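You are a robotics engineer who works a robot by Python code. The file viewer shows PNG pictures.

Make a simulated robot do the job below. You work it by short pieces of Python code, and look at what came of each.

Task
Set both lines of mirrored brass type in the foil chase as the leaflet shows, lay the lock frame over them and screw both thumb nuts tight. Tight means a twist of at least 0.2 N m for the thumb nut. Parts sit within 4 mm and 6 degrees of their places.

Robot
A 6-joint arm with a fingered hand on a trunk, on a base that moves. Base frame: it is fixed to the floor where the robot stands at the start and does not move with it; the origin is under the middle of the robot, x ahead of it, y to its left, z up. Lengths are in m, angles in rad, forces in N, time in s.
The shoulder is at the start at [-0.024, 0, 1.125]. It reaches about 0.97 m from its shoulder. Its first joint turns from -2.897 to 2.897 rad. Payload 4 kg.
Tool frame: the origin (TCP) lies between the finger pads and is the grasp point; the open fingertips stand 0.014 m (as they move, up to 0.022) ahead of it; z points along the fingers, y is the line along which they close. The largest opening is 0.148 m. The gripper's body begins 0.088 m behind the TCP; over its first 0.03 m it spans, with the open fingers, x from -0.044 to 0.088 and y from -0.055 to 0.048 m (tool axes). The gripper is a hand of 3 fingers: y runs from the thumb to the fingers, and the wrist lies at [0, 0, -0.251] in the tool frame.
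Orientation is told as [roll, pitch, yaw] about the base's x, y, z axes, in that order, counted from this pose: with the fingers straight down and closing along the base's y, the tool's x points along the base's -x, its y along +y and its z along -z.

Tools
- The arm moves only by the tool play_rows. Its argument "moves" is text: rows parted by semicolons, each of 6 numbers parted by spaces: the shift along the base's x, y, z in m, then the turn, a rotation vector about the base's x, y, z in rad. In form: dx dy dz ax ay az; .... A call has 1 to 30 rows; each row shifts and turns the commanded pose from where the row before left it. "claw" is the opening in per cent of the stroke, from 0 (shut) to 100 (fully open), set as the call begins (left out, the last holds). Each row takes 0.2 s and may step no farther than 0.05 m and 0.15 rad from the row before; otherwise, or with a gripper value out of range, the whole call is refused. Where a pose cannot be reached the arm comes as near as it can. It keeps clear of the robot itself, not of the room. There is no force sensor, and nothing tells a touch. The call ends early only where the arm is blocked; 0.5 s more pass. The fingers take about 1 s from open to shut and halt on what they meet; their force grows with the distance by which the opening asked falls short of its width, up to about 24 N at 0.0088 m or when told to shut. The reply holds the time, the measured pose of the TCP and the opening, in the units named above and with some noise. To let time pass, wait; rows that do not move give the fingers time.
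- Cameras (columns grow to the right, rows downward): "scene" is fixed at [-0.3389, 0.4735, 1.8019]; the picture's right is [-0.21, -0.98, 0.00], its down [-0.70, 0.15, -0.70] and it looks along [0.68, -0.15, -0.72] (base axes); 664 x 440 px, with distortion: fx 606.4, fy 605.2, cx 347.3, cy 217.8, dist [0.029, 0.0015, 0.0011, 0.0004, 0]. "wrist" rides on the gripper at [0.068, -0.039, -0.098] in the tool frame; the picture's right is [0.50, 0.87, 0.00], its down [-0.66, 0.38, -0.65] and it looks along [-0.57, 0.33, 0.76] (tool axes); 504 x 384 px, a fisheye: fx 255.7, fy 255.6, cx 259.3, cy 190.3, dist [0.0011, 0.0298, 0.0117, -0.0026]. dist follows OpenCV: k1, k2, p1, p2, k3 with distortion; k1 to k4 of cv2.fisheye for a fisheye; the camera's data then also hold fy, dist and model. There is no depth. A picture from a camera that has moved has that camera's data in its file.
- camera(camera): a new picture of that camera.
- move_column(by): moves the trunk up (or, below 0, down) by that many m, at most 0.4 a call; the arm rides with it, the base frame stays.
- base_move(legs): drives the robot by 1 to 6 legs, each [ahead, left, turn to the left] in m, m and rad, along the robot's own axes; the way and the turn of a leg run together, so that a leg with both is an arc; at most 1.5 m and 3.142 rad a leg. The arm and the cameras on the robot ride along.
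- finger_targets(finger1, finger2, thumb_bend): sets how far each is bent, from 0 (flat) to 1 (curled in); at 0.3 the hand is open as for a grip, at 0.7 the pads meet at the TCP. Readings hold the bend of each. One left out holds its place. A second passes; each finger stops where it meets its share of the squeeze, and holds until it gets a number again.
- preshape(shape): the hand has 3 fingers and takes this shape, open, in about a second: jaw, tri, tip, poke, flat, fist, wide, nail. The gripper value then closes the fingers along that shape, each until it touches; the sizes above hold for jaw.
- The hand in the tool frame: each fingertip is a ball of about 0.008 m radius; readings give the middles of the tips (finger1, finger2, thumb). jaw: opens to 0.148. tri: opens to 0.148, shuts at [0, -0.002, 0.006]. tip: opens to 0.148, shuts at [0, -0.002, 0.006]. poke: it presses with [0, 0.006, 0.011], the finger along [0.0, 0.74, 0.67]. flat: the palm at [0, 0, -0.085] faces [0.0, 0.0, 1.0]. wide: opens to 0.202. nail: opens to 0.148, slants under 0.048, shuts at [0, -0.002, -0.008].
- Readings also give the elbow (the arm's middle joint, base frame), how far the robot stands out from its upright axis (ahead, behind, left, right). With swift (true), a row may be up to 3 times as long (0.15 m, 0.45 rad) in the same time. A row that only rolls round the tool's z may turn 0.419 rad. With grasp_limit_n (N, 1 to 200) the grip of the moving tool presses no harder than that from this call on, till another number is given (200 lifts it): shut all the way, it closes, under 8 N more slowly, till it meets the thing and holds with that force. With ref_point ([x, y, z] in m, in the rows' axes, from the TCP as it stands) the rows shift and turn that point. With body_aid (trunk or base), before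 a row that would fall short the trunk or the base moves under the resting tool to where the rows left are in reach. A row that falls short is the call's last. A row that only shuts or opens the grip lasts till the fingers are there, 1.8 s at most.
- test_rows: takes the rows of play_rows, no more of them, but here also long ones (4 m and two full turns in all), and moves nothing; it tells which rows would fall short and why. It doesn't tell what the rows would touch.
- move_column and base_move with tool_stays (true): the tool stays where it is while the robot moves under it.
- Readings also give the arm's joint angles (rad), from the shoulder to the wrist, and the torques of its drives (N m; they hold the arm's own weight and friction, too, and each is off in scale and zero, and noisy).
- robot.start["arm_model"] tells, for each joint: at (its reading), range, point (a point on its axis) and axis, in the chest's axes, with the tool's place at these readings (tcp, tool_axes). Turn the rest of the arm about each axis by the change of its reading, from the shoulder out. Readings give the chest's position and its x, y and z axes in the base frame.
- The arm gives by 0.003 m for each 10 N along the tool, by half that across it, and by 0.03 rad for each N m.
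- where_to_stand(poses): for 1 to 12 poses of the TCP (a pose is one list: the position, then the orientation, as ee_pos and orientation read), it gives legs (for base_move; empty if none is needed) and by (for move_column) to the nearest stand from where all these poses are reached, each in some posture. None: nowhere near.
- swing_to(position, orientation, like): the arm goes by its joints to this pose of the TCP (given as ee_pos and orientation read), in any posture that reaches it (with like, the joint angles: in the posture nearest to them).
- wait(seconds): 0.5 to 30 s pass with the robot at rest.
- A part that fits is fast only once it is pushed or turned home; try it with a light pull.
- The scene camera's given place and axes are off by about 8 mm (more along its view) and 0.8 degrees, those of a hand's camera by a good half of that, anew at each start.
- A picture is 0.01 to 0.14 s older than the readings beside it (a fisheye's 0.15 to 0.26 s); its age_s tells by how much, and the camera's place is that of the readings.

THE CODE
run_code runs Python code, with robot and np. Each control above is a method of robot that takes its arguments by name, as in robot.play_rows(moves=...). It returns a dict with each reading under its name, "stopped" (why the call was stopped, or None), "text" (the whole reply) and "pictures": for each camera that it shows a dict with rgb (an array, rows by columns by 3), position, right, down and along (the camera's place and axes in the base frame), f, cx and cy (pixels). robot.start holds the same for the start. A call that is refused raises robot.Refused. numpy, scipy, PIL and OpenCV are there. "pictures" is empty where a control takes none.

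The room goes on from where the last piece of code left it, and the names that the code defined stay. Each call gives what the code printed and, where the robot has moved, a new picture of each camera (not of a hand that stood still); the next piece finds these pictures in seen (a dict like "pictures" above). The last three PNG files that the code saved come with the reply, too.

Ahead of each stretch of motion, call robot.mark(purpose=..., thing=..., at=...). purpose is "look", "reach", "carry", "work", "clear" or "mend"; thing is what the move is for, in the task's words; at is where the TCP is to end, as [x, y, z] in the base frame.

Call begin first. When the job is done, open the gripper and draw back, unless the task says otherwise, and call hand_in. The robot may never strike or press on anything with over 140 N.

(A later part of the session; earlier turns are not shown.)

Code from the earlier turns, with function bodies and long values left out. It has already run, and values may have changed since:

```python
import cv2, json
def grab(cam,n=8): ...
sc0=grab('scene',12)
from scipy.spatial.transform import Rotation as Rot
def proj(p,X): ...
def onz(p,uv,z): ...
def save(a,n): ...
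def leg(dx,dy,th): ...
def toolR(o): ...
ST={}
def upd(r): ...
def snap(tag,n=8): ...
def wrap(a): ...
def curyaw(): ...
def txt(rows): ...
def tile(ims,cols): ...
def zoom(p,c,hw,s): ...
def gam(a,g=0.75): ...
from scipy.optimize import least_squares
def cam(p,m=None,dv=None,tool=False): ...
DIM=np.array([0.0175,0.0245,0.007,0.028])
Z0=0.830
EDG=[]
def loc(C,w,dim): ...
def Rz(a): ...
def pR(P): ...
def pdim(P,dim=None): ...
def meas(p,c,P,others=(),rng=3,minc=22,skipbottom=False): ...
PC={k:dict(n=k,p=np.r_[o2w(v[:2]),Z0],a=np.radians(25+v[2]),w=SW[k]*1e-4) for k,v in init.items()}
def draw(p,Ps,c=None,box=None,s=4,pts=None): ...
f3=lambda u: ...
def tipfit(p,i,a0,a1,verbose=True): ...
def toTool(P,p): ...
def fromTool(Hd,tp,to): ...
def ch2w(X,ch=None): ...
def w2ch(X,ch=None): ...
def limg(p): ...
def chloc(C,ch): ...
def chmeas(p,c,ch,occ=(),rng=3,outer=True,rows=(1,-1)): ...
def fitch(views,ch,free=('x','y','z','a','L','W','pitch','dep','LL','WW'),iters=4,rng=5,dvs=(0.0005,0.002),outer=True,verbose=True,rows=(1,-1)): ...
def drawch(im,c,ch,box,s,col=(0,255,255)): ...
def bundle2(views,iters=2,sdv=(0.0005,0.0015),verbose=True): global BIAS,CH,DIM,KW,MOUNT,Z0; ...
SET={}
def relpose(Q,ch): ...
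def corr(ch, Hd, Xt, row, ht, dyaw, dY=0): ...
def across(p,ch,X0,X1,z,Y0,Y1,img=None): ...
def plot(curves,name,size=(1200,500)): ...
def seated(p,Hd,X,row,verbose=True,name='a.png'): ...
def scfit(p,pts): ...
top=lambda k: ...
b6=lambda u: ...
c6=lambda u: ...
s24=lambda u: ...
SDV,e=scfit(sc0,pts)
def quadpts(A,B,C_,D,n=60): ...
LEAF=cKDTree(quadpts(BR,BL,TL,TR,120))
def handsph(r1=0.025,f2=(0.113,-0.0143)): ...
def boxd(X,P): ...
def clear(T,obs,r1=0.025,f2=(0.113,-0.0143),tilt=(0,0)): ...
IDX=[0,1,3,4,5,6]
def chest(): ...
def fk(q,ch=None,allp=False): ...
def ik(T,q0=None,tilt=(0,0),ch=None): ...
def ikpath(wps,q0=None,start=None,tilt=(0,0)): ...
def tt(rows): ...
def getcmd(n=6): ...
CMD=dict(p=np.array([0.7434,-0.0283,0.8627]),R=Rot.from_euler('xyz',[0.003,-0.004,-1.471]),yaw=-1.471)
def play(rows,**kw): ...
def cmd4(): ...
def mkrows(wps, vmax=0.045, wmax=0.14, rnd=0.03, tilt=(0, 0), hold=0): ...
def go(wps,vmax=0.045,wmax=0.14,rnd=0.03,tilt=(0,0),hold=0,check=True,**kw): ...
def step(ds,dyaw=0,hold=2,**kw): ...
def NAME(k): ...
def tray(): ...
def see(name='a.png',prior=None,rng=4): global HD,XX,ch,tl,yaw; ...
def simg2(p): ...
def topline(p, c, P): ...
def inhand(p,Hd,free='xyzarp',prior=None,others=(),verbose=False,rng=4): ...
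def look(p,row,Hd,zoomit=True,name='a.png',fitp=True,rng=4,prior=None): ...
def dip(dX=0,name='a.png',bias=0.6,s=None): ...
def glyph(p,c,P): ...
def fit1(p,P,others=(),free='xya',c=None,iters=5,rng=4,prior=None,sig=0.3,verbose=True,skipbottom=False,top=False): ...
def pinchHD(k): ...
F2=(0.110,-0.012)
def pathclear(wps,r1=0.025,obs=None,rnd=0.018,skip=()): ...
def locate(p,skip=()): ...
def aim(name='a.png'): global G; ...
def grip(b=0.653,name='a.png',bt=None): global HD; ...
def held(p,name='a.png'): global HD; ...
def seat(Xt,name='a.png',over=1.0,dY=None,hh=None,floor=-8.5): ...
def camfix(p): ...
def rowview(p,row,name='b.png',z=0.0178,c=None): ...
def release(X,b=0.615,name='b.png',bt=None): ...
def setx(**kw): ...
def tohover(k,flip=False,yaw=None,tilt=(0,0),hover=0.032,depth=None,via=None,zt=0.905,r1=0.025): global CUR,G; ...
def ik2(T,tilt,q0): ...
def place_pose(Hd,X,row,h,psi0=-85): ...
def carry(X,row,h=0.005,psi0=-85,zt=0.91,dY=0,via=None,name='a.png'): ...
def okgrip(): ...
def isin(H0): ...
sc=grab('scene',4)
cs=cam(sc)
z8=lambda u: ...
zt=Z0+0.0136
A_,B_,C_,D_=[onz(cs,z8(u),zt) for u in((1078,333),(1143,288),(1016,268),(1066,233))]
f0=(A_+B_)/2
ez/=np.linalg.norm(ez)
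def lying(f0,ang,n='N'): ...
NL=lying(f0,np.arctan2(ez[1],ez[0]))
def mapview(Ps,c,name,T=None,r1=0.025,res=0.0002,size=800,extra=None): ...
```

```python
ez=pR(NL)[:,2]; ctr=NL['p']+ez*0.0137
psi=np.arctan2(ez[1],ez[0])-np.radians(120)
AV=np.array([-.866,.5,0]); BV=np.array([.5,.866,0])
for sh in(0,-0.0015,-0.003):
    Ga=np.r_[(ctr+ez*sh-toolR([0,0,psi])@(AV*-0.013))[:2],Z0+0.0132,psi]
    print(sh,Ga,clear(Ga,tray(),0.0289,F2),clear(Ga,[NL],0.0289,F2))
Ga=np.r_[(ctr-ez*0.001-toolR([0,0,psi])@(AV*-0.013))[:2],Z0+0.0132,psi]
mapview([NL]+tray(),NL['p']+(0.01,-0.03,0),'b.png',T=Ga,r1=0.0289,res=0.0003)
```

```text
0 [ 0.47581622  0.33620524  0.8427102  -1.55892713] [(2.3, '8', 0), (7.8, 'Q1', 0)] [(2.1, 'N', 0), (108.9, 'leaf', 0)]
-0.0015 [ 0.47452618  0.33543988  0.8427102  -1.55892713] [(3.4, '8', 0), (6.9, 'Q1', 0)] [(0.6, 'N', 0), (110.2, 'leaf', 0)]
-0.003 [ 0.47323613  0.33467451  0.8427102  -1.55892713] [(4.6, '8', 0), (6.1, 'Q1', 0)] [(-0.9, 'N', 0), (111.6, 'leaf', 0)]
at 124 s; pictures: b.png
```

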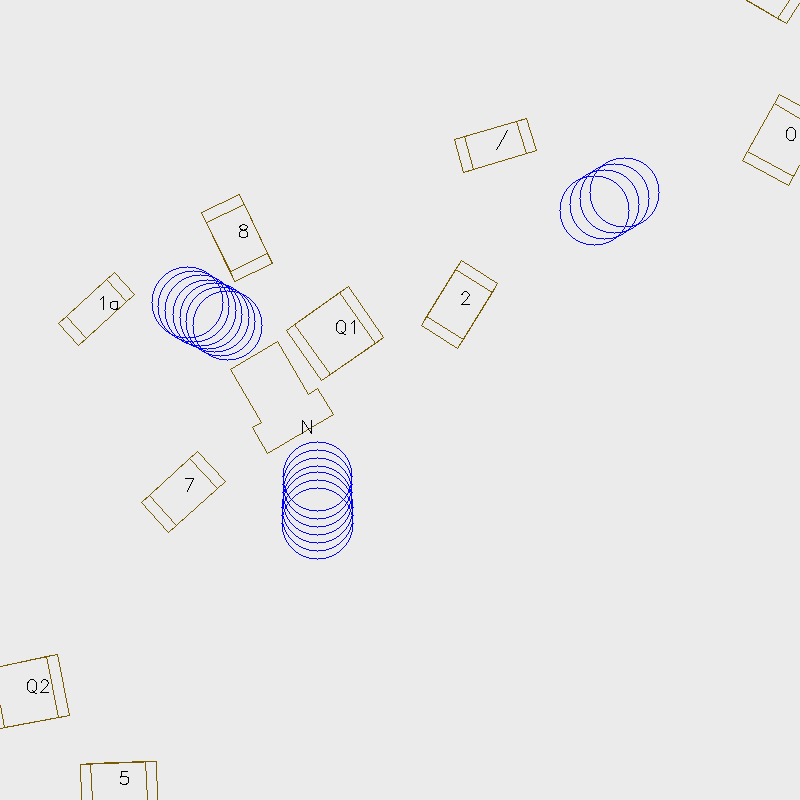

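```python
robot.mark(purpose='mend',thing='brass type N',at=Ga[:3].round(4).tolist())
r=upd(robot.finger_targets(finger1=0.595,thumb_bend=0.595))
c=cmd4(); up=c.copy(); up[2]=0.90; H_=Ga+(0,0,0.04,0); H2=H_.copy(); H2[2]=0.90
print(pathclear([up,H2,H_],0.029))
r=go([up,H2,H_],rnd=0.018,hold=2)
p=snap('hoverNL',8); p['occ']=[NL]; locate(p)
NL=fit1(p,NL,tray(),rng=5)
save(draw(p,[NL]+tray(),box=(150,50,370,220),s=4),'a.png')
```

```text
(15.9, 'E', 0, 0)
t 128.2 pos [0.4765, 0.3364, 0.882] ori [0.003, 0.004, -1.557] read-cmd [ 1.6  0.7 -0.7] q [-24.  26. 118.  -6.  28.  54.]
view 9 [ 0.3  0.6  1.  -0.7 -1.3 -0.4] actual-cmd [1.9 1.2 0.3]
N n 104 rms 0.36 x 2.40(0.13) y 0.11(0.16) a 2.61(4.69)
at 128 s; pictures: scene, wrist, a.png
```

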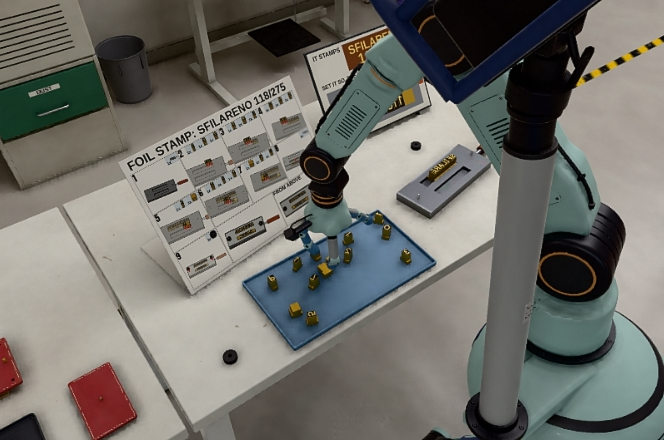

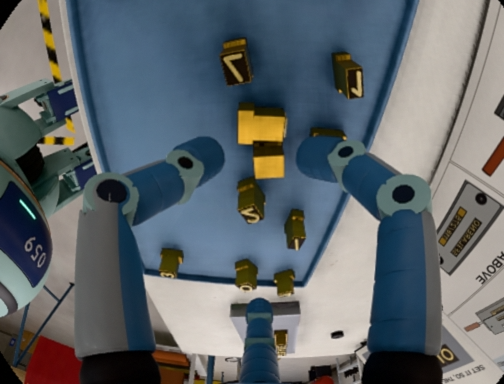

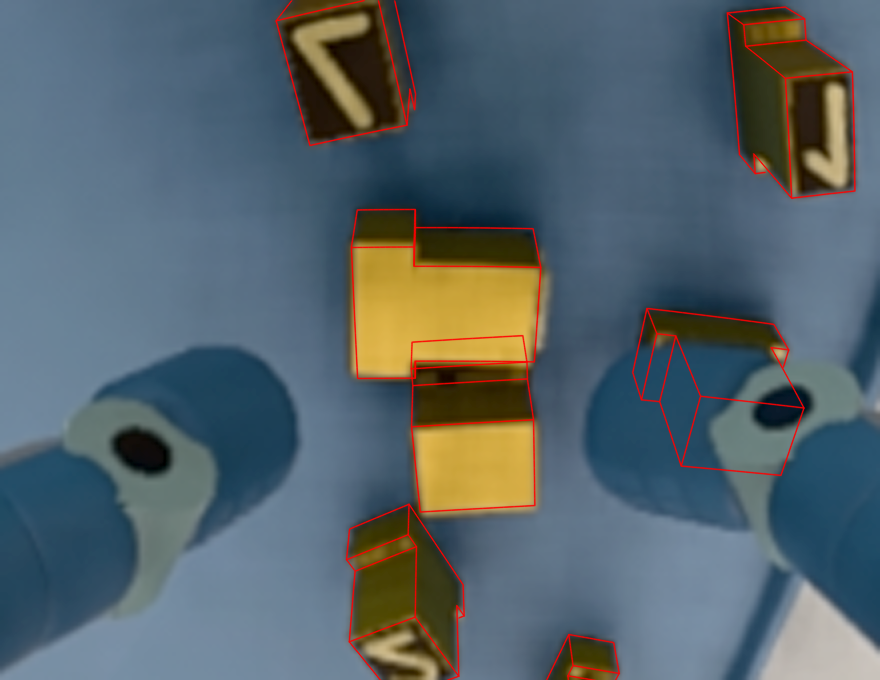

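```python
ez=pR(NL)[:,2]; ez[2]=0; ez/=np.linalg.norm(ez); ctr=NL['p']+ez*0.014
act=p['tp']+p['dv'][:3]; Rn=toolR(ST['orientation'])
tgt=np.r_[(ctr-Rn@(AV*-0.013))[:2],Z0+0.014]; d=tgt-act; print((d*1000).round(1),np.degrees(np.arctan2(ez[1],ez[0])),np.degrees(np.arctan2(*(Rn@BV)[1::-1])))
print(clear(np.r_[tgt,curyaw()],tray(),0.029,F2))
r=go([cmd4()+np.r_[d,0]],vmax=0.02)
r=upd(robot.finger_targets(finger1=0.622,thumb_bend=0.622)); print(r['fingertips'],r['width'])
p=snap('pinchNL',6)
save(gam(zoom(p,(260,155),60,5)),'a.png')
```

```text
[  1.7  -0.5 -39.5] 30.680054928610364 30.790596584891723
[(-0.0, '8', 0), (8.8, 'Q1', 0)]
t 129.4 pos [0.4777, 0.3364, 0.8423] ori [0.001, 0.003, -1.567] read-cmd [ 1.1  1.2 -0.9] q [-23.  32. 118.  -7.  24.  55.]
[[0.0197, 0.013, 0.0062], [-0.0955, 0.0547, -0.012], [-0.001, -0.0226, 0.0056]] 0.0261
at 131 s; pictures: scene, wrist, a.png
```

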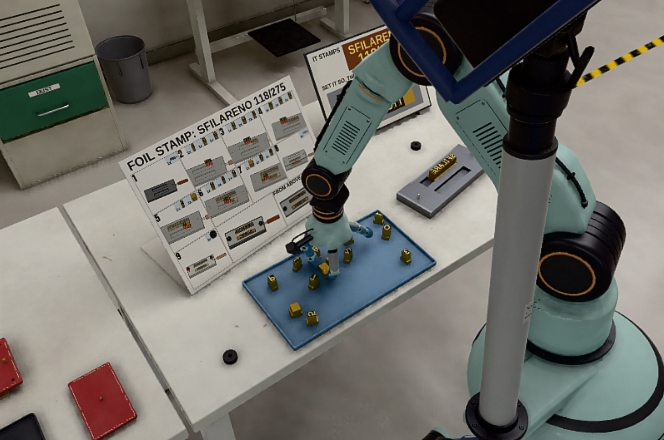

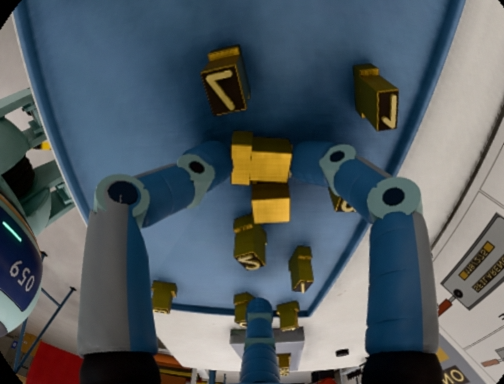

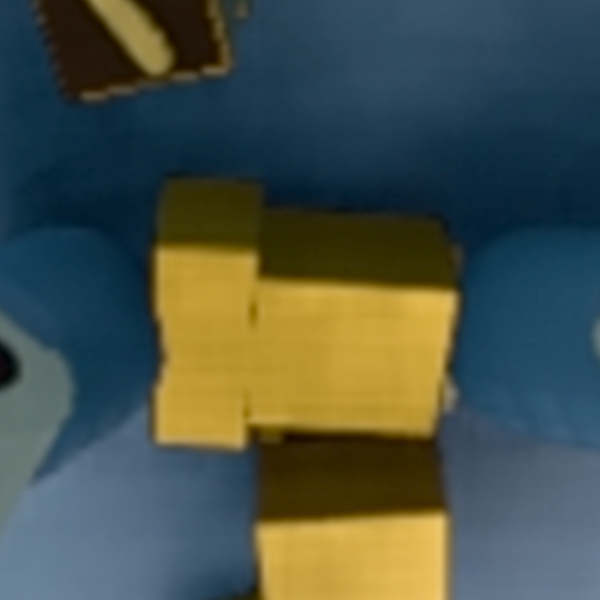

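```python
ang=np.arctan2(ez[1],ez[0]); mv=-ez*0.06+np.cross([0,0,1],ez)*-0.004
NL2=lying(NL['p']+mv,ang)
psi2=ang-np.pi/6; G2=np.r_[(NL2['p']+ez*0.0205-toolR([0,0,psi2])@(AV*-0.010))[:2],Z0+0.013,psi2]
print(clear(G2,tray(),0.025,F2),clear(G2,[NL2],0.025,F2), pathclear([cmd4()+np.r_[mv,0]],0.023))
r=go([cmd4()+np.r_[-ez*0.025,0]+(0,0,0.001,0),cmd4()+np.r_[mv,0]+(0,0,0.0007,0)],vmax=0.012)
r=upd(robot.finger_targets(finger1=0.605,thumb_bend=0.605)); print(r['fingertips'],r['width'])
p=snap('slidNL',8); p['occ']=[NL2]; locate(p)
def fitlying(p,L0):
    c=cam(p); a0=np.arctan2(*pR(L0)[1::-1,2]); mk=lambda v:lying(L0['p']+(v[0]*1e-3,v[1]*1e-3,0),a0+v[2]*0.01); v=np.zeros(3)
    for it in range(5):
        C,uv,N=meas(p,c,mk(v),tray(),rng=6 if it<3 else 2)
        def f(v):
            Q=mk(v); e=((proj(c,loc(C,Q['w'],pdim(Q))@pR(Q).T+Q['p'])-uv)*N).sum(1)/0.4; return np.sign(e)*np.sqrt(2*np.log1p(e*e/2))
        v=least_squares(f,v).x
    print('lying',len(C),v.round(1)); return mk(v)
NL=fitlying(p,NL2)
save(draw(p,[NL],box=(180,90,340,220),s=4),'a.png')
```

```text
[(-1.6, '8', 1), (21.8, '1a', 1)] [(3.8, 'N', 0), (80.8, 'leaf', 1)] (-0.5, 'Q1', 0, 1)
t 132.4 pos [0.4292, 0.3026, 0.8441] ori [0.001, 0.003, -1.567] read-cmd [2.2 1.4 0.2] q [-25.  27. 129. -11.  17.  61.]
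[[0.023, 0.0139, 0.0054], [-0.0955, 0.0547, -0.012], [-0.0002, -0.0273, 0.0067]] 0.0317
view 8 [-0.5 -0.7  0.4 -0.4 -1.3  0.3] actual-cmd [1.7 0.9 0.8]
lying 168 [-0.5  0.3 -7.3]
at 133 s; pictures: scene, wrist, a.png
```

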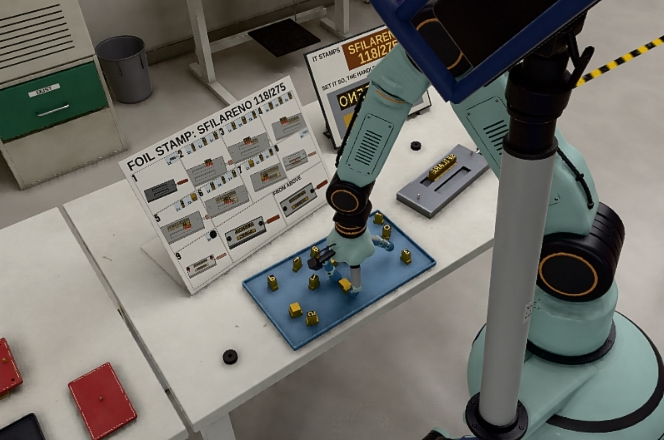

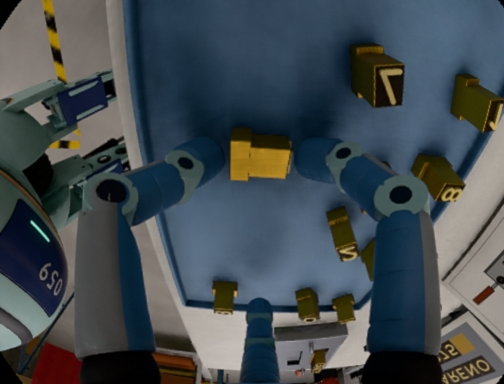

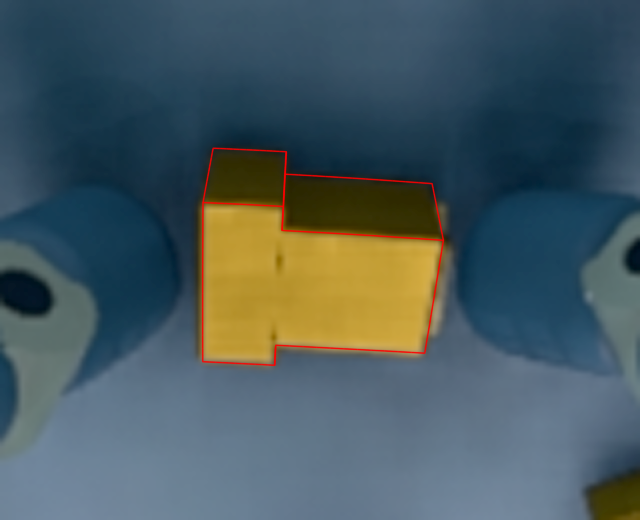

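```python
def clearR(tp,Rh,obs,r1=0.025,f2=None):
    S_=handsph(r1,f2 or F2); X=S_[:,:3]@Rh.T+tp; out=[]
    for O in obs:
        d=boxd(X,O)-S_[:,3]; out.append((round(float(d.min())*1000,1),O['n'],int(S_[d.argmin(),4])))
    d=LEAF.query(X)[0]-S_[:,3]; out.append((round(float(d.min())*1000,1),'leaf',int(S_[d.argmin(),4])))
    return sorted(out)[:2],'lowest',[round(float((X[:,2]-S_[:,3])[S_[:,4]==i].min()),4) for i in range(3)]
ez=pR(NL)[:,2]; ang=np.arctan2(ez[1],ez[0]); psi2=ang-np.pi/6; bb=np.array([-np.sin(ang),np.cos(ang),0])
def pitched(deg,pt,psi=None,z=0.003):
    psi=psi2 if psi is None else psi; b_=np.array([-np.sin(psi+np.pi/6),np.cos(psi+np.pi/6),0])
    tv=-b_*np.radians(deg); Rh=Rot.from_rotvec(tv).as_matrix()@toolR([0,0,psi])
    return pt-Rh@(AV*-0.010+(0,0,z)),Rh,tuple(tv[:2])
pt=NL['p']+ez*0.0205; pt[2]=Z0+0.0098
for deg in(0,3,6):
    tp,Rh,tv=pitched(deg,pt); print(deg,clearR(tp,Rh,tray(),0.027))
tp,Rh,tv=pitched(5,pt); c=cmd4(); up=c+(0,0,0.038,0); H_=np.r_[tp+(0,0,0.03)-(0.001,0.0005,0),psi2]; H2=H_.copy(); H2[2]=up[2]
print(pathclear([up,H2],0.027,rnd=0.01))
r=go([up,H2,H_],rnd=0.01,hold=2,tilt=tv)
p=snap('hoverNL2',8); p['occ']=[NL]; locate(p); NL=fitlying(p,NL)
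save(draw(p,[NL],box=(180,70,340,200),s=4),'a.png')
```

```text
0 ([(-2.4, '8', 1), (29.7, '7', 0)], 'lowest', [0.8289, 0.8463, 0.9023])
3 ([(0.8, '8', 1), (29.7, '7', 0)], 'lowest', [0.8287, 0.8525, 0.9027])
6 ([(4.3, '8', 1), (29.7, '7', 0)], 'lowest', [0.8284, 0.8585, 0.9027])
(17.3, '3', 1, 0)
t 136.4 pos [0.4363, 0.3213, 0.8722] ori [0.043, -0.076, -0.068] read-cmd [ 0.6  1.6 -1. ] q [-28.  23. 129. -19.  17. -15.]
view 10 [ 1.   0.6  1.4  0.2 -0.1 -0.1] actual-cmd [1.6 2.3 0.4]
lying 140 [-0.3  0.2 -1.1]
at 136 s; pictures: scene, wrist, a.png
```

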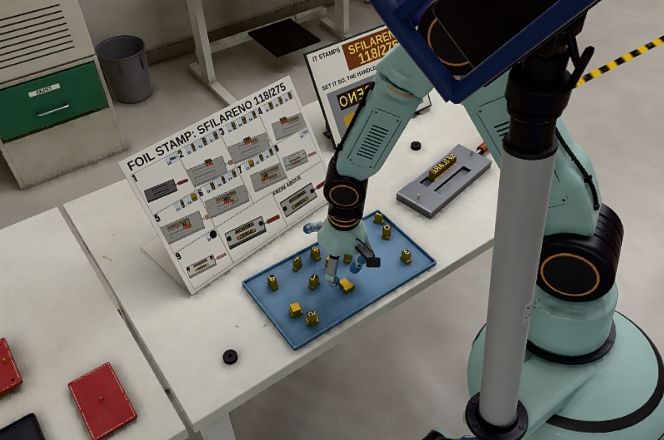

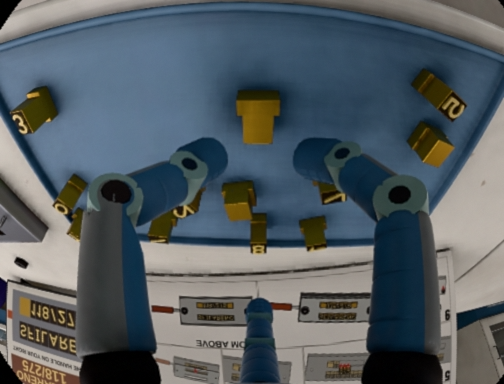

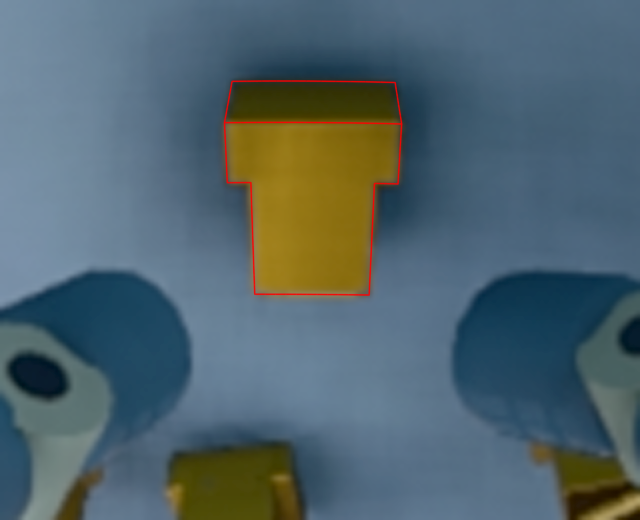

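```python
ez=pR(NL)[:,2]; pt=NL['p']+ez*0.020; pt[2]=Z0+0.0095
tp,Rh,tv=pitched(5,pt); d=tp-(p['tp']+p['dv'][:3]); print((d*1000).round(1))
r=go([cmd4()+np.r_[d,0]],vmax=0.015,tilt=tv)
r=upd(robot.finger_targets(finger1=0.657,thumb_bend=0.657)); print(r['fingertips'],r['width'])
p0=snap('pinchNL2',6)
th=np.radians(np.linspace(25.4,95,7)); Ra=0.0222
pts=np.outer(Ra*np.cos(th),ez)+np.outer(Ra*np.sin(th),(0,0,1))
r=play([np.r_[x,0,0,0] for x in np.diff(pts,axis=0)]+[np.zeros(6)]*2); print(r['fingertips'],r['width'],r['ee_pos'])
p=snap('arcNL',8); sc=grab('scene',3)
save(tile([gam(zoom(p0,(260,150),60,4)),gam(zoom(p,(260,150),60,4)),gam(zoom(sc,(345,283),30,8))],3),'a.png')
```

```text
[ -1.1  -2.  -30.7]
t 137.6 pos [0.4357, 0.3188, 0.8414] ori [0.043, -0.076, -0.07] read-cmd [ 1.1  1.1 -1.1] q [-27.  28. 129. -26.  13.  -9.]
[[0.015, 0.0088, 0.0062], [-0.0955, 0.0547, -0.012], [0.0001, -0.0179, 0.0063]] 0.0158
[[0.015, 0.0088, 0.0062], [-0.0955, 0.0547, -0.012], [0.0001, -0.0165, 0.0071]] 0.0147 [0.416, 0.3094, 0.8549]
at 141 s; pictures: scene, wrist, a.png
```

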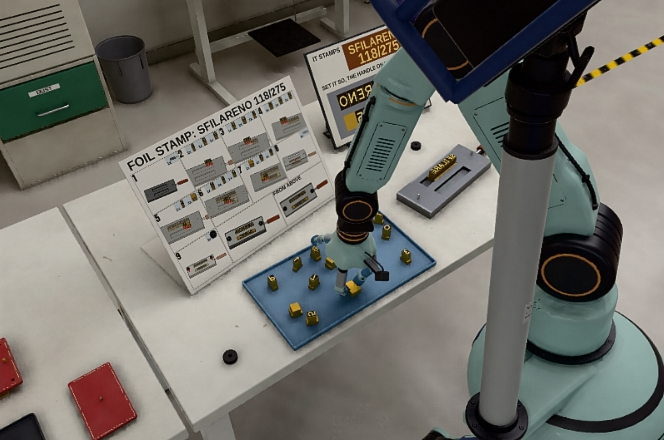

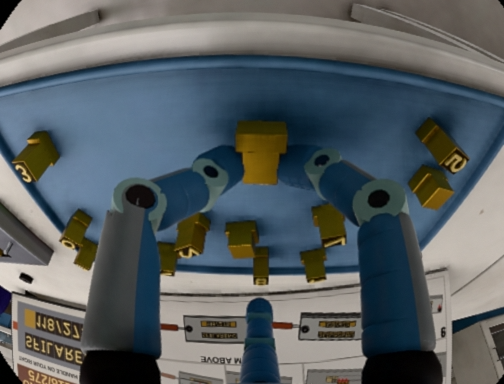

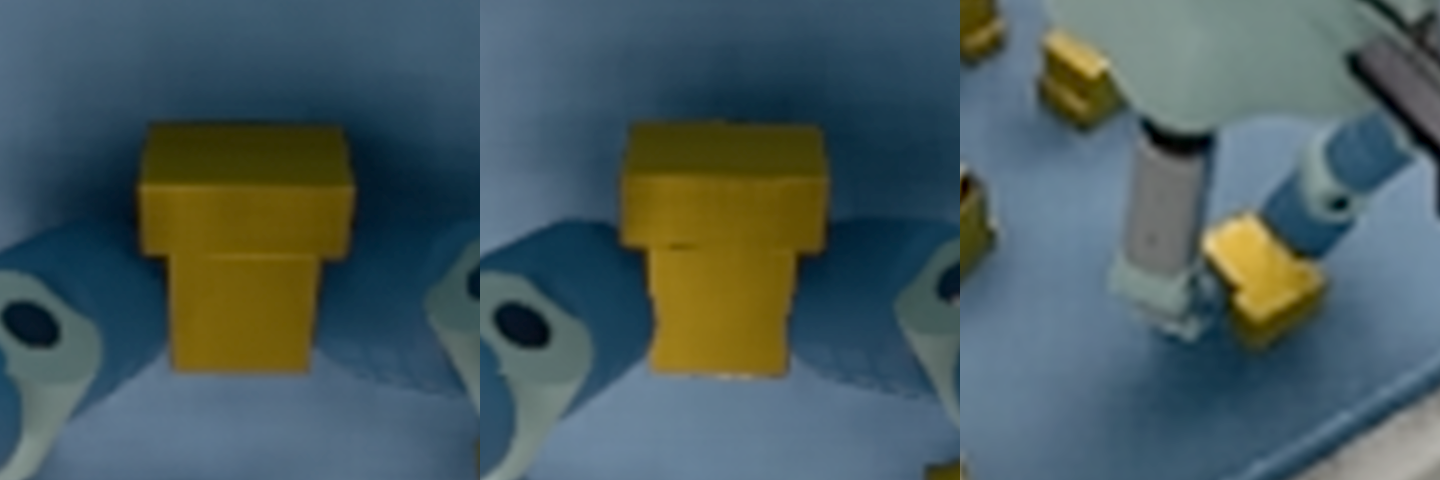

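```python
PIN=AV*-0.010+np.array([0,0,0.003])
def handR(psi,deg):
    b_=np.array([-np.sin(psi+np.pi/6),np.cos(psi+np.pi/6),0]); return Rot.from_rotvec(-b_*np.radians(deg))*Rot.from_euler('z',psi)
DD=np.diag([-1,1,-1.])
def fitheld(p,Hd,sig=(.002,.002,.002,.15,.15,.3),rng=6,name=None):
    c=cam(p,tool=True); A=np.c_[AV,[0,0,1.],BV]
    def mk(v):
        v=v*np.array(sig); dR=Rot.from_rotvec(A@v[3:]).as_matrix(); R=dR@Hd['R']; pos=PIN+dR@(Hd['p']-PIN)+A@v[:3]
        return dict(n=Hd['n'],w=Hd['w'],dH=Hd['dH'],p=pos,a=np.pi/2,tilt=Rot.from_matrix(R).as_rotvec())
    v=np.zeros(6)
    for it in range(7):
        C,uv,N=meas(p,c,mk(v),(),rng=rng if it<5 else 2)
        def f(v):
            Q=mk(v); e=((proj(c,loc(C,Q['w'],pdim(Q))@pR(Q).T+Q['p'])-uv)*N).sum(1)/0.3; return np.r_[np.sign(e)*np.sqrt(2*np.log1p(e*e/2))*.5,v]
        v=least_squares(f,v,x_scale=.05).x
    Q=mk(v); print('held fit',len(C),(v*sig*np.array([1e3]*3+[57.3]*3)).round(1),'pinch in piece',((PIN-Q['p'])@pR(Q)*1000).round(1))
    if name: save(draw(p,[Q],c=c,box=(200,95,320,205),s=5),name)
    return dict(Hd,R=pR(Q),p=Q['p'])
p0['occ']=[NL]; locate(p0); HD=toTool(fitlying(p0,NL),p0); print(((PIN-HD['p'])@HD['R']*1000).round(1))
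HD=fitheld(p,HD,name='a.png')
zc=toolR(ST['orientation'])@HD['R'][:,2]; print('piece raised by',np.degrees(np.arcsin(zc[2])))
print('table edge u',[(onz(cam(sc0),s24(u),0.8269)[:2]@(np.cos(.436),np.sin(.436))).round(4) for u in((465,1012),(900,742),(1300,492))])
def poserows(wps,vmax=0.035,wmax=0.13,rnd=0.04):
    # wps: pinch point x,y,z, yaw, pitch(deg)
    R0=CMD['R'].as_matrix()@DD; p0_=CMD['p']+R0@PIN; a_=R0@AV; pit=np.degrees(np.arcsin(a_[2])); b_=R0@BV; y0=CMD['yaw']+wrap(np.arctan2(b_[1],b_[0])-np.radians(120)-CMD['yaw'])
    P=np.array([np.r_[p0_,y0,pit]]+[list(w) for w in wps],float); pts=[P[0]]
    for i in range(1,len(P)-1):
        a,b,c=P[i-1:i+2]; q0=b+(a-b)*min(.5,rnd/max(np.linalg.norm((a-b)[:3]),1e-6)); q1=b+(c-b)*min(.5,rnd/max(np.linalg.norm((c-b)[:3]),1e-6))
        pts+=[(1-t)**2*q0+2*t*(1-t)*b+t*t*q1 for t in np.linspace(0,1,12)]
    pts=np.array(pts+[P[-1]]); d=np.diff(pts,axis=0); seg=np.maximum(np.linalg.norm(d[:,:3],axis=1)/vmax,np.hypot(d[:,3],np.radians(d[:,4]))/wmax)+1e-9
    s=np.r_[0,np.cumsum(seg)]; n=int(np.ceil(s[-1]+1.6)); w=np.ones(n)
    if n>=4: w[0]=.5;w[-1]=.35;w[-2]=.75
    ss=np.r_[0,np.cumsum(w)]/w.sum()*s[-1]; Q=np.stack([np.interp(ss,s,pts[:,k]) for k in range(5)],1)
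    Rs=[CMD['R']]+[handR(q[3],q[4]) for q in Q[1:]]; T=[CMD['p']]+[q[:3]-R.as_matrix()@DD@PIN for q,R in zip(Q[1:],Rs[1:])]
    return [np.r_[T[i+1]-T[i],(Rs[i+1]*Rs[i].inv()).as_rotvec()] for i in range(n)],T,Rs
def uv2w(u,v): return np.array([u*np.cos(.436)-v*np.sin(.436),u*np.sin(.436)+v*np.cos(.436)])
spot=uv2w(0.485,-0.37); print(spot)
W=[(0.425,0.30,0.905,psi2,20),(0.56,0.12,0.915,np.radians(0),22),(*uv2w(0.50,-0.33),0.905,np.radians(5),50),(*spot,0.872,np.radians(5),70)]
rows,T,Rs=poserows(W); print(len(rows),robot.test_rows(moves=txt(rows))['text'])
q=np.array(ST['joint angles'])
for t,R in list(zip(T,Rs)):
    Rt=R.as_matrix()@DD
    def f(v):
        qq=q.copy(); qq[IDX]=v; pp_,R_=fk(qq); return np.r_[pp_-t,0.2*Rot.from_matrix(R_@Rt.T).as_rotvec()]
    q[IDX]=least_squares(f,q[IDX]).x; print(t.round(3),np.degrees(q[IDX]).round(0),clearR(t,Rt,tray()+list(SET.values()),0.017)[0][0])
```

```text
view 10 [ 0.7  0.6  0.9 -0.8  0.2 -1.3] actual-cmd [ 21.6  11.3 -12.7]
lying 109 [ 0.1 -0.1 -1.5]
[ 2.2  0.1 20. ]
held fit 104 [ 0.6  0.8  0.   1.7 -0.1 -9.3] pinch in piece [ 3.   0.1 19.5]
piece raised by 9.288756440629008
table edge u [np.float64(0.4389), np.float64(0.4377), np.float64(0.4399)]
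[ 0.59588468 -0.13056205]
19 would fall short: row 8, 9, 10, 11, 12, 13, 14, 15, 16, 17, 18, 19 (row 8: joint 4 at its end (1 is at the shoulder); short by 0.034 m and 0.035 rad; another posture of the arm reaches the last pose; with body_aid the robot looks for a place from which the rows are in reach)
fingertips at the last pose, as now bent (base frame): [[0.591, -0.115, 0.872], [0.62, -0.115, 0.989], [0.609, -0.139, 0.871]]
[0.415 0.308 0.855] [-29.  24. 133. -28.  13.  -6.] (11.4, '8', 1)
[0.419 0.307 0.868] [-30.  21. 136. -41.  12.   8.] (30.9, '8', 1)
[0.428 0.303 0.894] [-31.  16. 140. -72.  12.  39.] (55.3, '7', 0)
[0.447 0.284 0.911] [-27.  12. 143. -95.  12.  58.] (56.1, '2', 0)
[0.467 0.258 0.914] [ -21.   11.  145. -107.    9.   64.] (54.2, '2', 0)
[0.486 0.232 0.915] [ -14.   10.  146. -123.    7.   73.] (51.8, '3', 0)
[0.506 0.206 0.917] [  -8.   10.  146. -150.    5.   94.] (49.9, 'O', 0)
[0.525 0.18  0.918] [  -1.   10.  145. -194.    4.  131.] (49.4, 'O', 0)
[0.545 0.153 0.92 ] [   6.   10.  144. -233.    6.  164.] (52.0, 'O', 0)
[0.561 0.125 0.921] [  13.   11.  144. -244.    9.  168.] (64.6, 'O', 0)
[0.571 0.094 0.921] [  20.   12.  145. -240.   15.  157.] (87.7, 'O', 0)
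[0.576 0.062 0.92 ] [  28.   13.  147. -239.   24.  147.] (105.6, 'E', 0)
[0.58  0.029 0.919] [  37.   16.  147. -241.   32.  141.] (104.4, 'E', 0)
[ 0.585 -0.004  0.918] [  46.   20.  146. -246.   39.  136.] (112.1, 'E', 0)
[ 0.589 -0.036  0.916] [  54.   24.  144. -251.   46.  134.] (124.5, 'E', 0)
[ 0.593 -0.069  0.914] [  61.   29.  141. -256.   53.  131.] (137.7, 'R', 0)
[ 0.596 -0.096  0.906] [  67.   36.  137. -259.   61.  126.] (148.2, 'A', 0)
[ 0.596 -0.113  0.895] [  71.   44.  133. -261.   69.  122.] (155.0, 'I', 0)
[ 0.596 -0.125  0.886] [  73.   49.  130. -263.   75.  119.] (159.1, 'I', 0)
[ 0.596 -0.13   0.882] [  74.   52.  128. -263.   78.  119.] (161.2, 'F', 0)
at 141 s; pictures: scene, wrist, a.png
```

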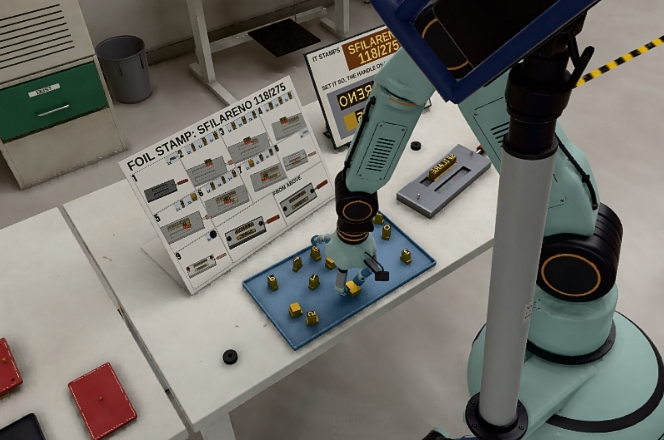

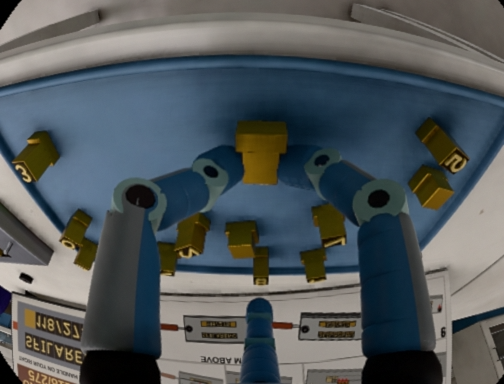

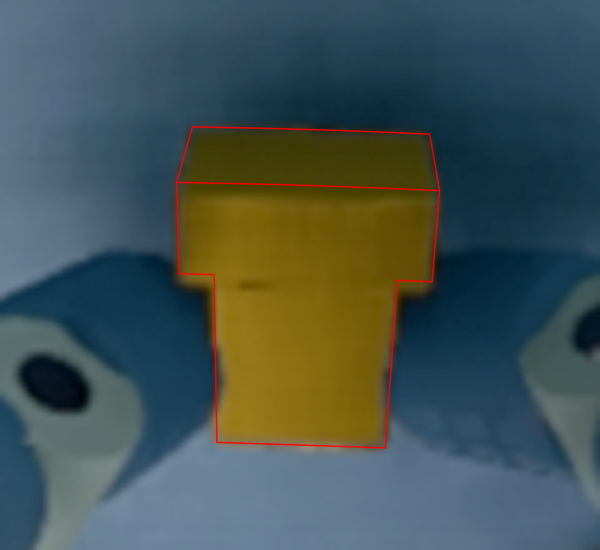

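```python
cp,cR=chest(); bshift=np.array([-0.088,-0.115,0])
def simpath(T,Rs,ch,q0,obs=None,every=1):
    q=np.array(q0,float); out=[]
    for i,(t,R) in enumerate(zip(T,Rs)):
        Rt=R.as_matrix()@DD
        def f(v):
            qq=q.copy(); qq[IDX]=v; pp_,R_=fk(qq,ch); return np.r_[pp_-t,0.2*Rot.from_matrix(R_@Rt.T).as_rotvec()]
        q[IDX]=least_squares(f,q[IDX]).x; out.append(q.copy())
        if i%every==0 or i==len(T)-1: print(t.round(3),np.degrees(q[IDX]).round(0),clearR(t,Rt,obs,0.017) if obs else '')
    return out
pin=CMD['p']+CMD['R'].as_matrix()@DD@PIN; print(pin,pin[:2]@uv2w(1,0))
for dpsi in(0,-10):
    rows,T,Rs=poserows([(*pin[:2],0.853,psi2+np.radians(dpsi),70)]); _=simpath(T,Rs,(cp+bshift,cR),ST['joint angles'],tray(),2)
S_=handsph(0.017,F2); X=S_[:,:3]@(Rs[-1].as_matrix()@DD).T+T[-1]
print(np.c_[X[:,:2]@uv2w(1,0),X[:,2]-S_[:,3]][[0,5,11,14,17,18,23,29,35,54,55,56,57]].round(3))
```

```text
[0.40613042 0.30375878 0.85118993] 0.4964186928479421
[0.415 0.308 0.855] [-29.  36. 105. -12.  29. -22.] ([(11.4, '8', 1), (26.1, 'Q1', 1)], 'lowest', [0.8405, 0.8684, 0.9146])
[0.414 0.308 0.857] [-31.  33. 113. -39.  18.   6.] ([(32.1, '8', 1), (40.7, 'Q1', 1)], 'lowest', [0.8409, 0.8886, 0.9106])
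[0.413 0.307 0.859] [ -35.   32.  122. -107.   20.   76.] ([(52.0, '7', 0), (52.4, '5', 0)], 'lowest', [0.8414, 0.9132, 0.8843])
[0.411 0.306 0.861] [ -39.   35.  129. -131.   38.  104.] ([(51.5, '5', 0), (52.0, '7', 0)], 'lowest', [0.8419, 0.9338, 0.8545])
[0.409 0.305 0.863] [ -42.   42.  132. -137.   59.  115.] ([(51.2, '5', 0), (52.1, '7', 0)], 'lowest', [0.8424, 0.9371, 0.8229])
[0.407 0.304 0.863] [ -44.   50.  132. -137.   77.  121.] ([(50.7, '5', 0), (52.2, '7', 0)], 'lowest', [0.8428, 0.9245, 0.7952])
[0.407 0.304 0.863] [ -45.   52.  132. -137.   80.  122.] ([(50.2, '5', 0), (52.2, '7', 0)], 'lowest', [0.8412, 0.9215, 0.7898])
[0.415 0.308 0.855] [-29.  36. 105. -12.  29. -22.] ([(11.4, '8', 1), (26.1, 'Q1', 1)], 'lowest', [0.8405, 0.8684, 0.9146])
[0.414 0.307 0.857] [-31.  33. 113. -40.  18.   8.] ([(32.1, '8', 1), (40.6, 'Q1', 1)], 'lowest', [0.8409, 0.8886, 0.9106])
[0.413 0.307 0.859] [ -36.   33.  121. -101.   22.   74.] ([(49.3, '5', 0), (51.1, '7', 0)], 'lowest', [0.8414, 0.9132, 0.8843])
[0.411 0.306 0.861] [ -40.   36.  127. -122.   39.  102.] ([(45.5, '5', 0), (50.6, '7', 0)], 'lowest', [0.8419, 0.9338, 0.8545])
[0.409 0.305 0.863] [ -45.   43.  129. -125.   58.  113.] ([(42.0, '5', 0), (50.1, '7', 0)], 'lowest', [0.8424, 0.9371, 0.8229])
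[0.407 0.304 0.863] [ -48.   50.  127. -123.   74.  119.] ([(39.5, '5', 0), (49.7, '7', 0)], 'lowest', [0.8428, 0.9245, 0.7952])
[0.407 0.304 0.863] [ -49.   52.  127. -123.   77.  120.] ([(38.5, '5', 0), (49.6, '7', 0)], 'lowest', [0.8412, 0.9215, 0.7898])
[[0.499 0.843]
 [0.477 0.842]
 [0.451 0.842]
 [0.433 0.851]
 [0.407 0.865]
 [0.494 0.843]
 [0.468 0.842]
 [0.437 0.842]
 [0.397 0.865]
 [0.39  0.848]
 [0.366 0.79 ]
 [0.32  0.888]
 [0.264 0.894]]
at 141 s; pictures: none, as the robot has not moved
```

```python
robot.mark(purpose='mend',thing='brass type N',at=ST['ee_pos'])
r=upd(robot.base_move(legs=[leg(-0.1286,-0.060,0.213)],tool_stays=True)); print(r['text'])
c_,tips_=getcmd(6); print(c_,CMD['p'],tips_.round(4))
p=snap('baseNL',8); HD=fitheld(p,HD,name='a.png')
zc=toolR(ST['orientation'])@HD['R'][:,2]; print('piece raised by',np.degrees(np.arcsin(zc[2])))
```

```text
clock: 144.2
ee_pos: [0.4205, 0.3083, 0.8548]
orientation: [0.045, -0.073, -0.078]
width: 0.0147
shape: fingers
bend: [0.65, 0.05, 0.66]
fingertips: [[0.015, 0.0088, 0.0062], [-0.0955, 0.0547, -0.012], [0.0001, -0.0165, 0.0071]]
joint angles: [-0.284, 0.621, 0.0, 1.822, -0.155, 0.499, -0.436]
joint torques: [-1.77, -19.71, -0.17, -4.33, -0.09, -0.11, 0.01]
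elbow: [0.2787, 0.115, 1.377]
trunk travel left (down, up): [-0.275, 0.042]
robot x, y, heading: [0.1164, -0.0876, 0.645]
stands out: [0.598, 0.278, 0.34, 0.26]
chest position: [0.077, -0.121, 1.1293]
chest axes: [[0.7922, 0.5958, -0.1324], [-0.601, 0.7992, 0.0], [0.1059, 0.0796, 0.9912]]
[0.41994556 0.30829492 0.85431687] [0.41482 0.30807 0.85505] [[ 0.015   0.009   0.006 ]
 [-0.0949  0.0549 -0.0122]
 [ 0.     -0.017   0.0069]]
held fit 104 [ 0.  -0.  -0.   0.4 -0.2  0.5] pinch in piece [ 3.   0.1 19.4]
piece raised by 8.615116136314983
at 144 s; pictures: scene, wrist, a.png
```

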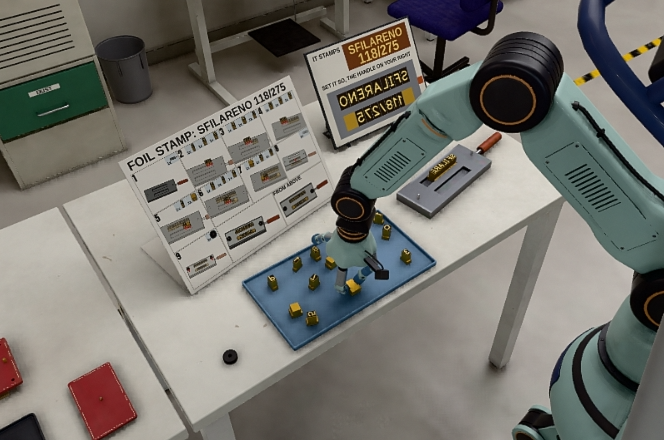

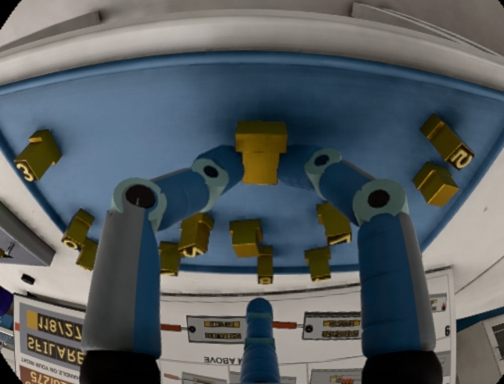

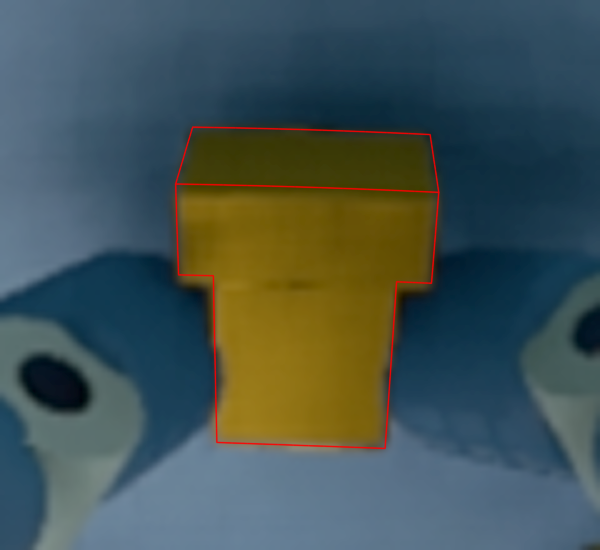

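```python
def reseed():
    c_,t_=getcmd(6); CMD['p']=c_; CMD['R']=Rot.from_euler('xyz',ST['orientation']); CMD['yaw']=curyaw()
reseed(); SH=np.array(ST['chest position'][:2])+0.03*np.array(ST['chest axes'][0][:2])
pin=CMD['p']+CMD['R'].as_matrix()@DD@PIN; pe=np.r_[pin[:2]-0.004*uv2w(1,0),0.8545]
rows,T,Rs=poserows([((pin[0]+pe[0])/2,(pin[1]+pe[1])/2,0.856,psi2-0.06,35),(*pe,psi2-0.09,72)],wmax=0.11)
_=simpath(T,Rs,None,ST['joint angles'],None,3); t=robot.test_rows(moves=txt(rows))['text']; print(t)
assert t.startswith('every')
robot.mark(purpose='mend',thing='brass type N',at=T[-1].round(4).tolist())
r=play(rows+[np.zeros(6)]*2); print(r['ee_pos'],CMD['p'],r['orientation'],np.degrees(r['joint angles']).round(0))
p=snap('pitchNL',8); HD=fitheld(p,HD,name='a.png'); sc=grab('scene',3); sc['dv']=SDV
Rh=toolR(ST['orientation']); zc=Rh@HD['R'][:,2]; print('piece raised by',np.degrees(np.arcsin(zc[2])),'b',Rh@HD['R'][:,1])
V=loc(np.array([e[0] for e in EDG]),HD['w'],DIM)@(Rh@HD['R']).T+Rh@HD['p']+ST['ee_pos']; print('lowest',np.sort(V[:,2])[:6]-Z0)
save(gam(zoom(sc,(365,295),50,7)),'b.png')
```

```text
[0.42  0.308 0.854] [-16.  36. 104.  -9.  29. -25.] 
[0.418 0.307 0.859] [-20.  32. 116. -57.  15.  26.] 
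[0.415 0.306 0.864] [ -26.   33.  126. -120.   30.   96.] 
[0.412 0.304 0.865] [ -32.   40.  131. -131.   55.  114.] 
[0.408 0.303 0.865] [ -36.   51.  130. -130.   78.  123.] 
[0.408 0.303 0.865] [ -36.   52.  129. -129.   80.  123.] 
every row is in reach
fingertips at the last pose, as now bent (base frame): [[0.405, 0.318, 0.855], [0.429, 0.311, 0.973], [0.417, 0.29, 0.855]]
[0.4079, 0.3018, 0.8648] [0.40778556 0.30251492 0.86492687] [0.993, -0.965, -0.703] [ -36.   52.    0.  129. -130.   80.  123.]
held fit 38 [ 0.2  0.8 -0.4  1.3 -2.4  5.7] pinch in piece [ 3.8 -0.3 19.2]
piece raised by 69.80310866046075 b [ 0.4260444  -0.90470055  0.00175474]
lowest [0.00311273 0.00311273 0.00315272 0.00315272 0.00782285 0.00786285]
at 147 s; pictures: scene, wrist, a.png, b.png
```

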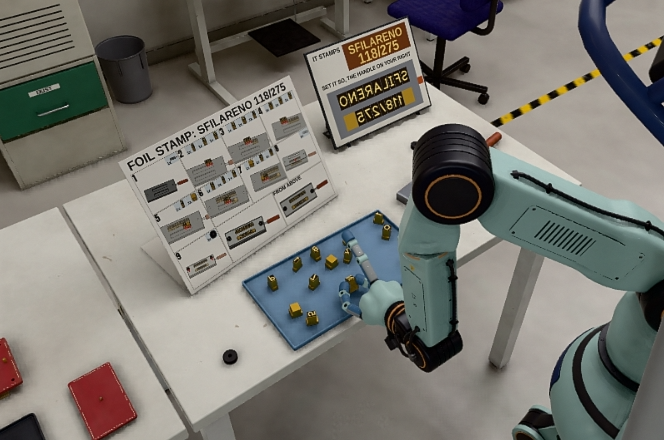

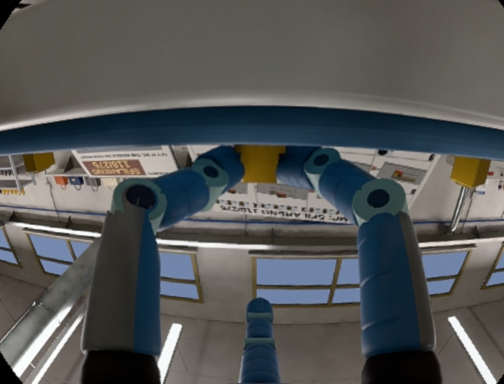

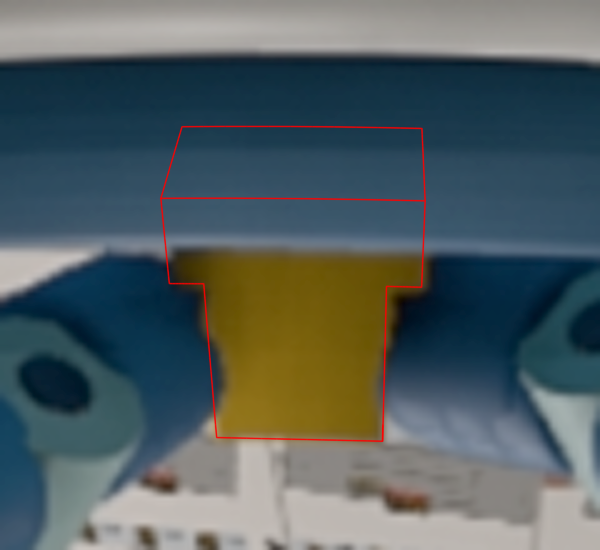

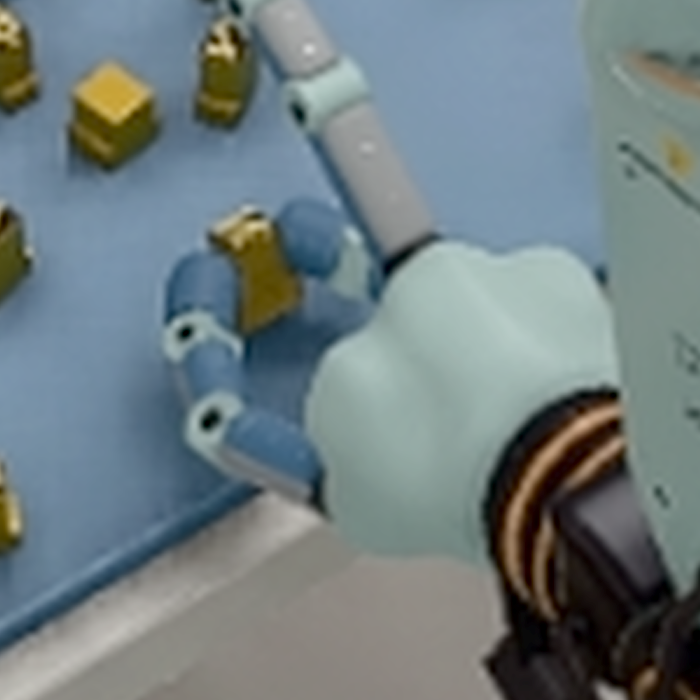

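```python
u_=np.r_[uv2w(1,0),0]
r=play([np.r_[(0,0,-0.002),0,0,0],np.r_[-0.001*u_+(0,0,-0.0016),0,0,0],np.r_[-0.0018*u_+(0,0,-0.0003),0,0,0]]); print(r['ee_pos'],r['joint torques'])
r=upd(robot.finger_targets(finger1=0.61,thumb_bend=0.61)); print(r['fingertips'])
sc=grab('scene',3); sc['dv']=SDV; p=snap('standN',6)
save(tile([gam(zoom(sc,(354,286),30,8)),gam(zoom(p,(260,160),48,5))],2),'a.png')
```

```text
[0.4051, 0.3016, 0.8613] [-2.34, -17.75, -0.06, -0.34, 0.13, 1.21, -0.02]
[[0.0213, 0.0113, 0.0071], [-0.0955, 0.0547, -0.012], [0.0009, -0.0253, 0.0057]]
at 149 s; pictures: scene, wrist, a.png
```

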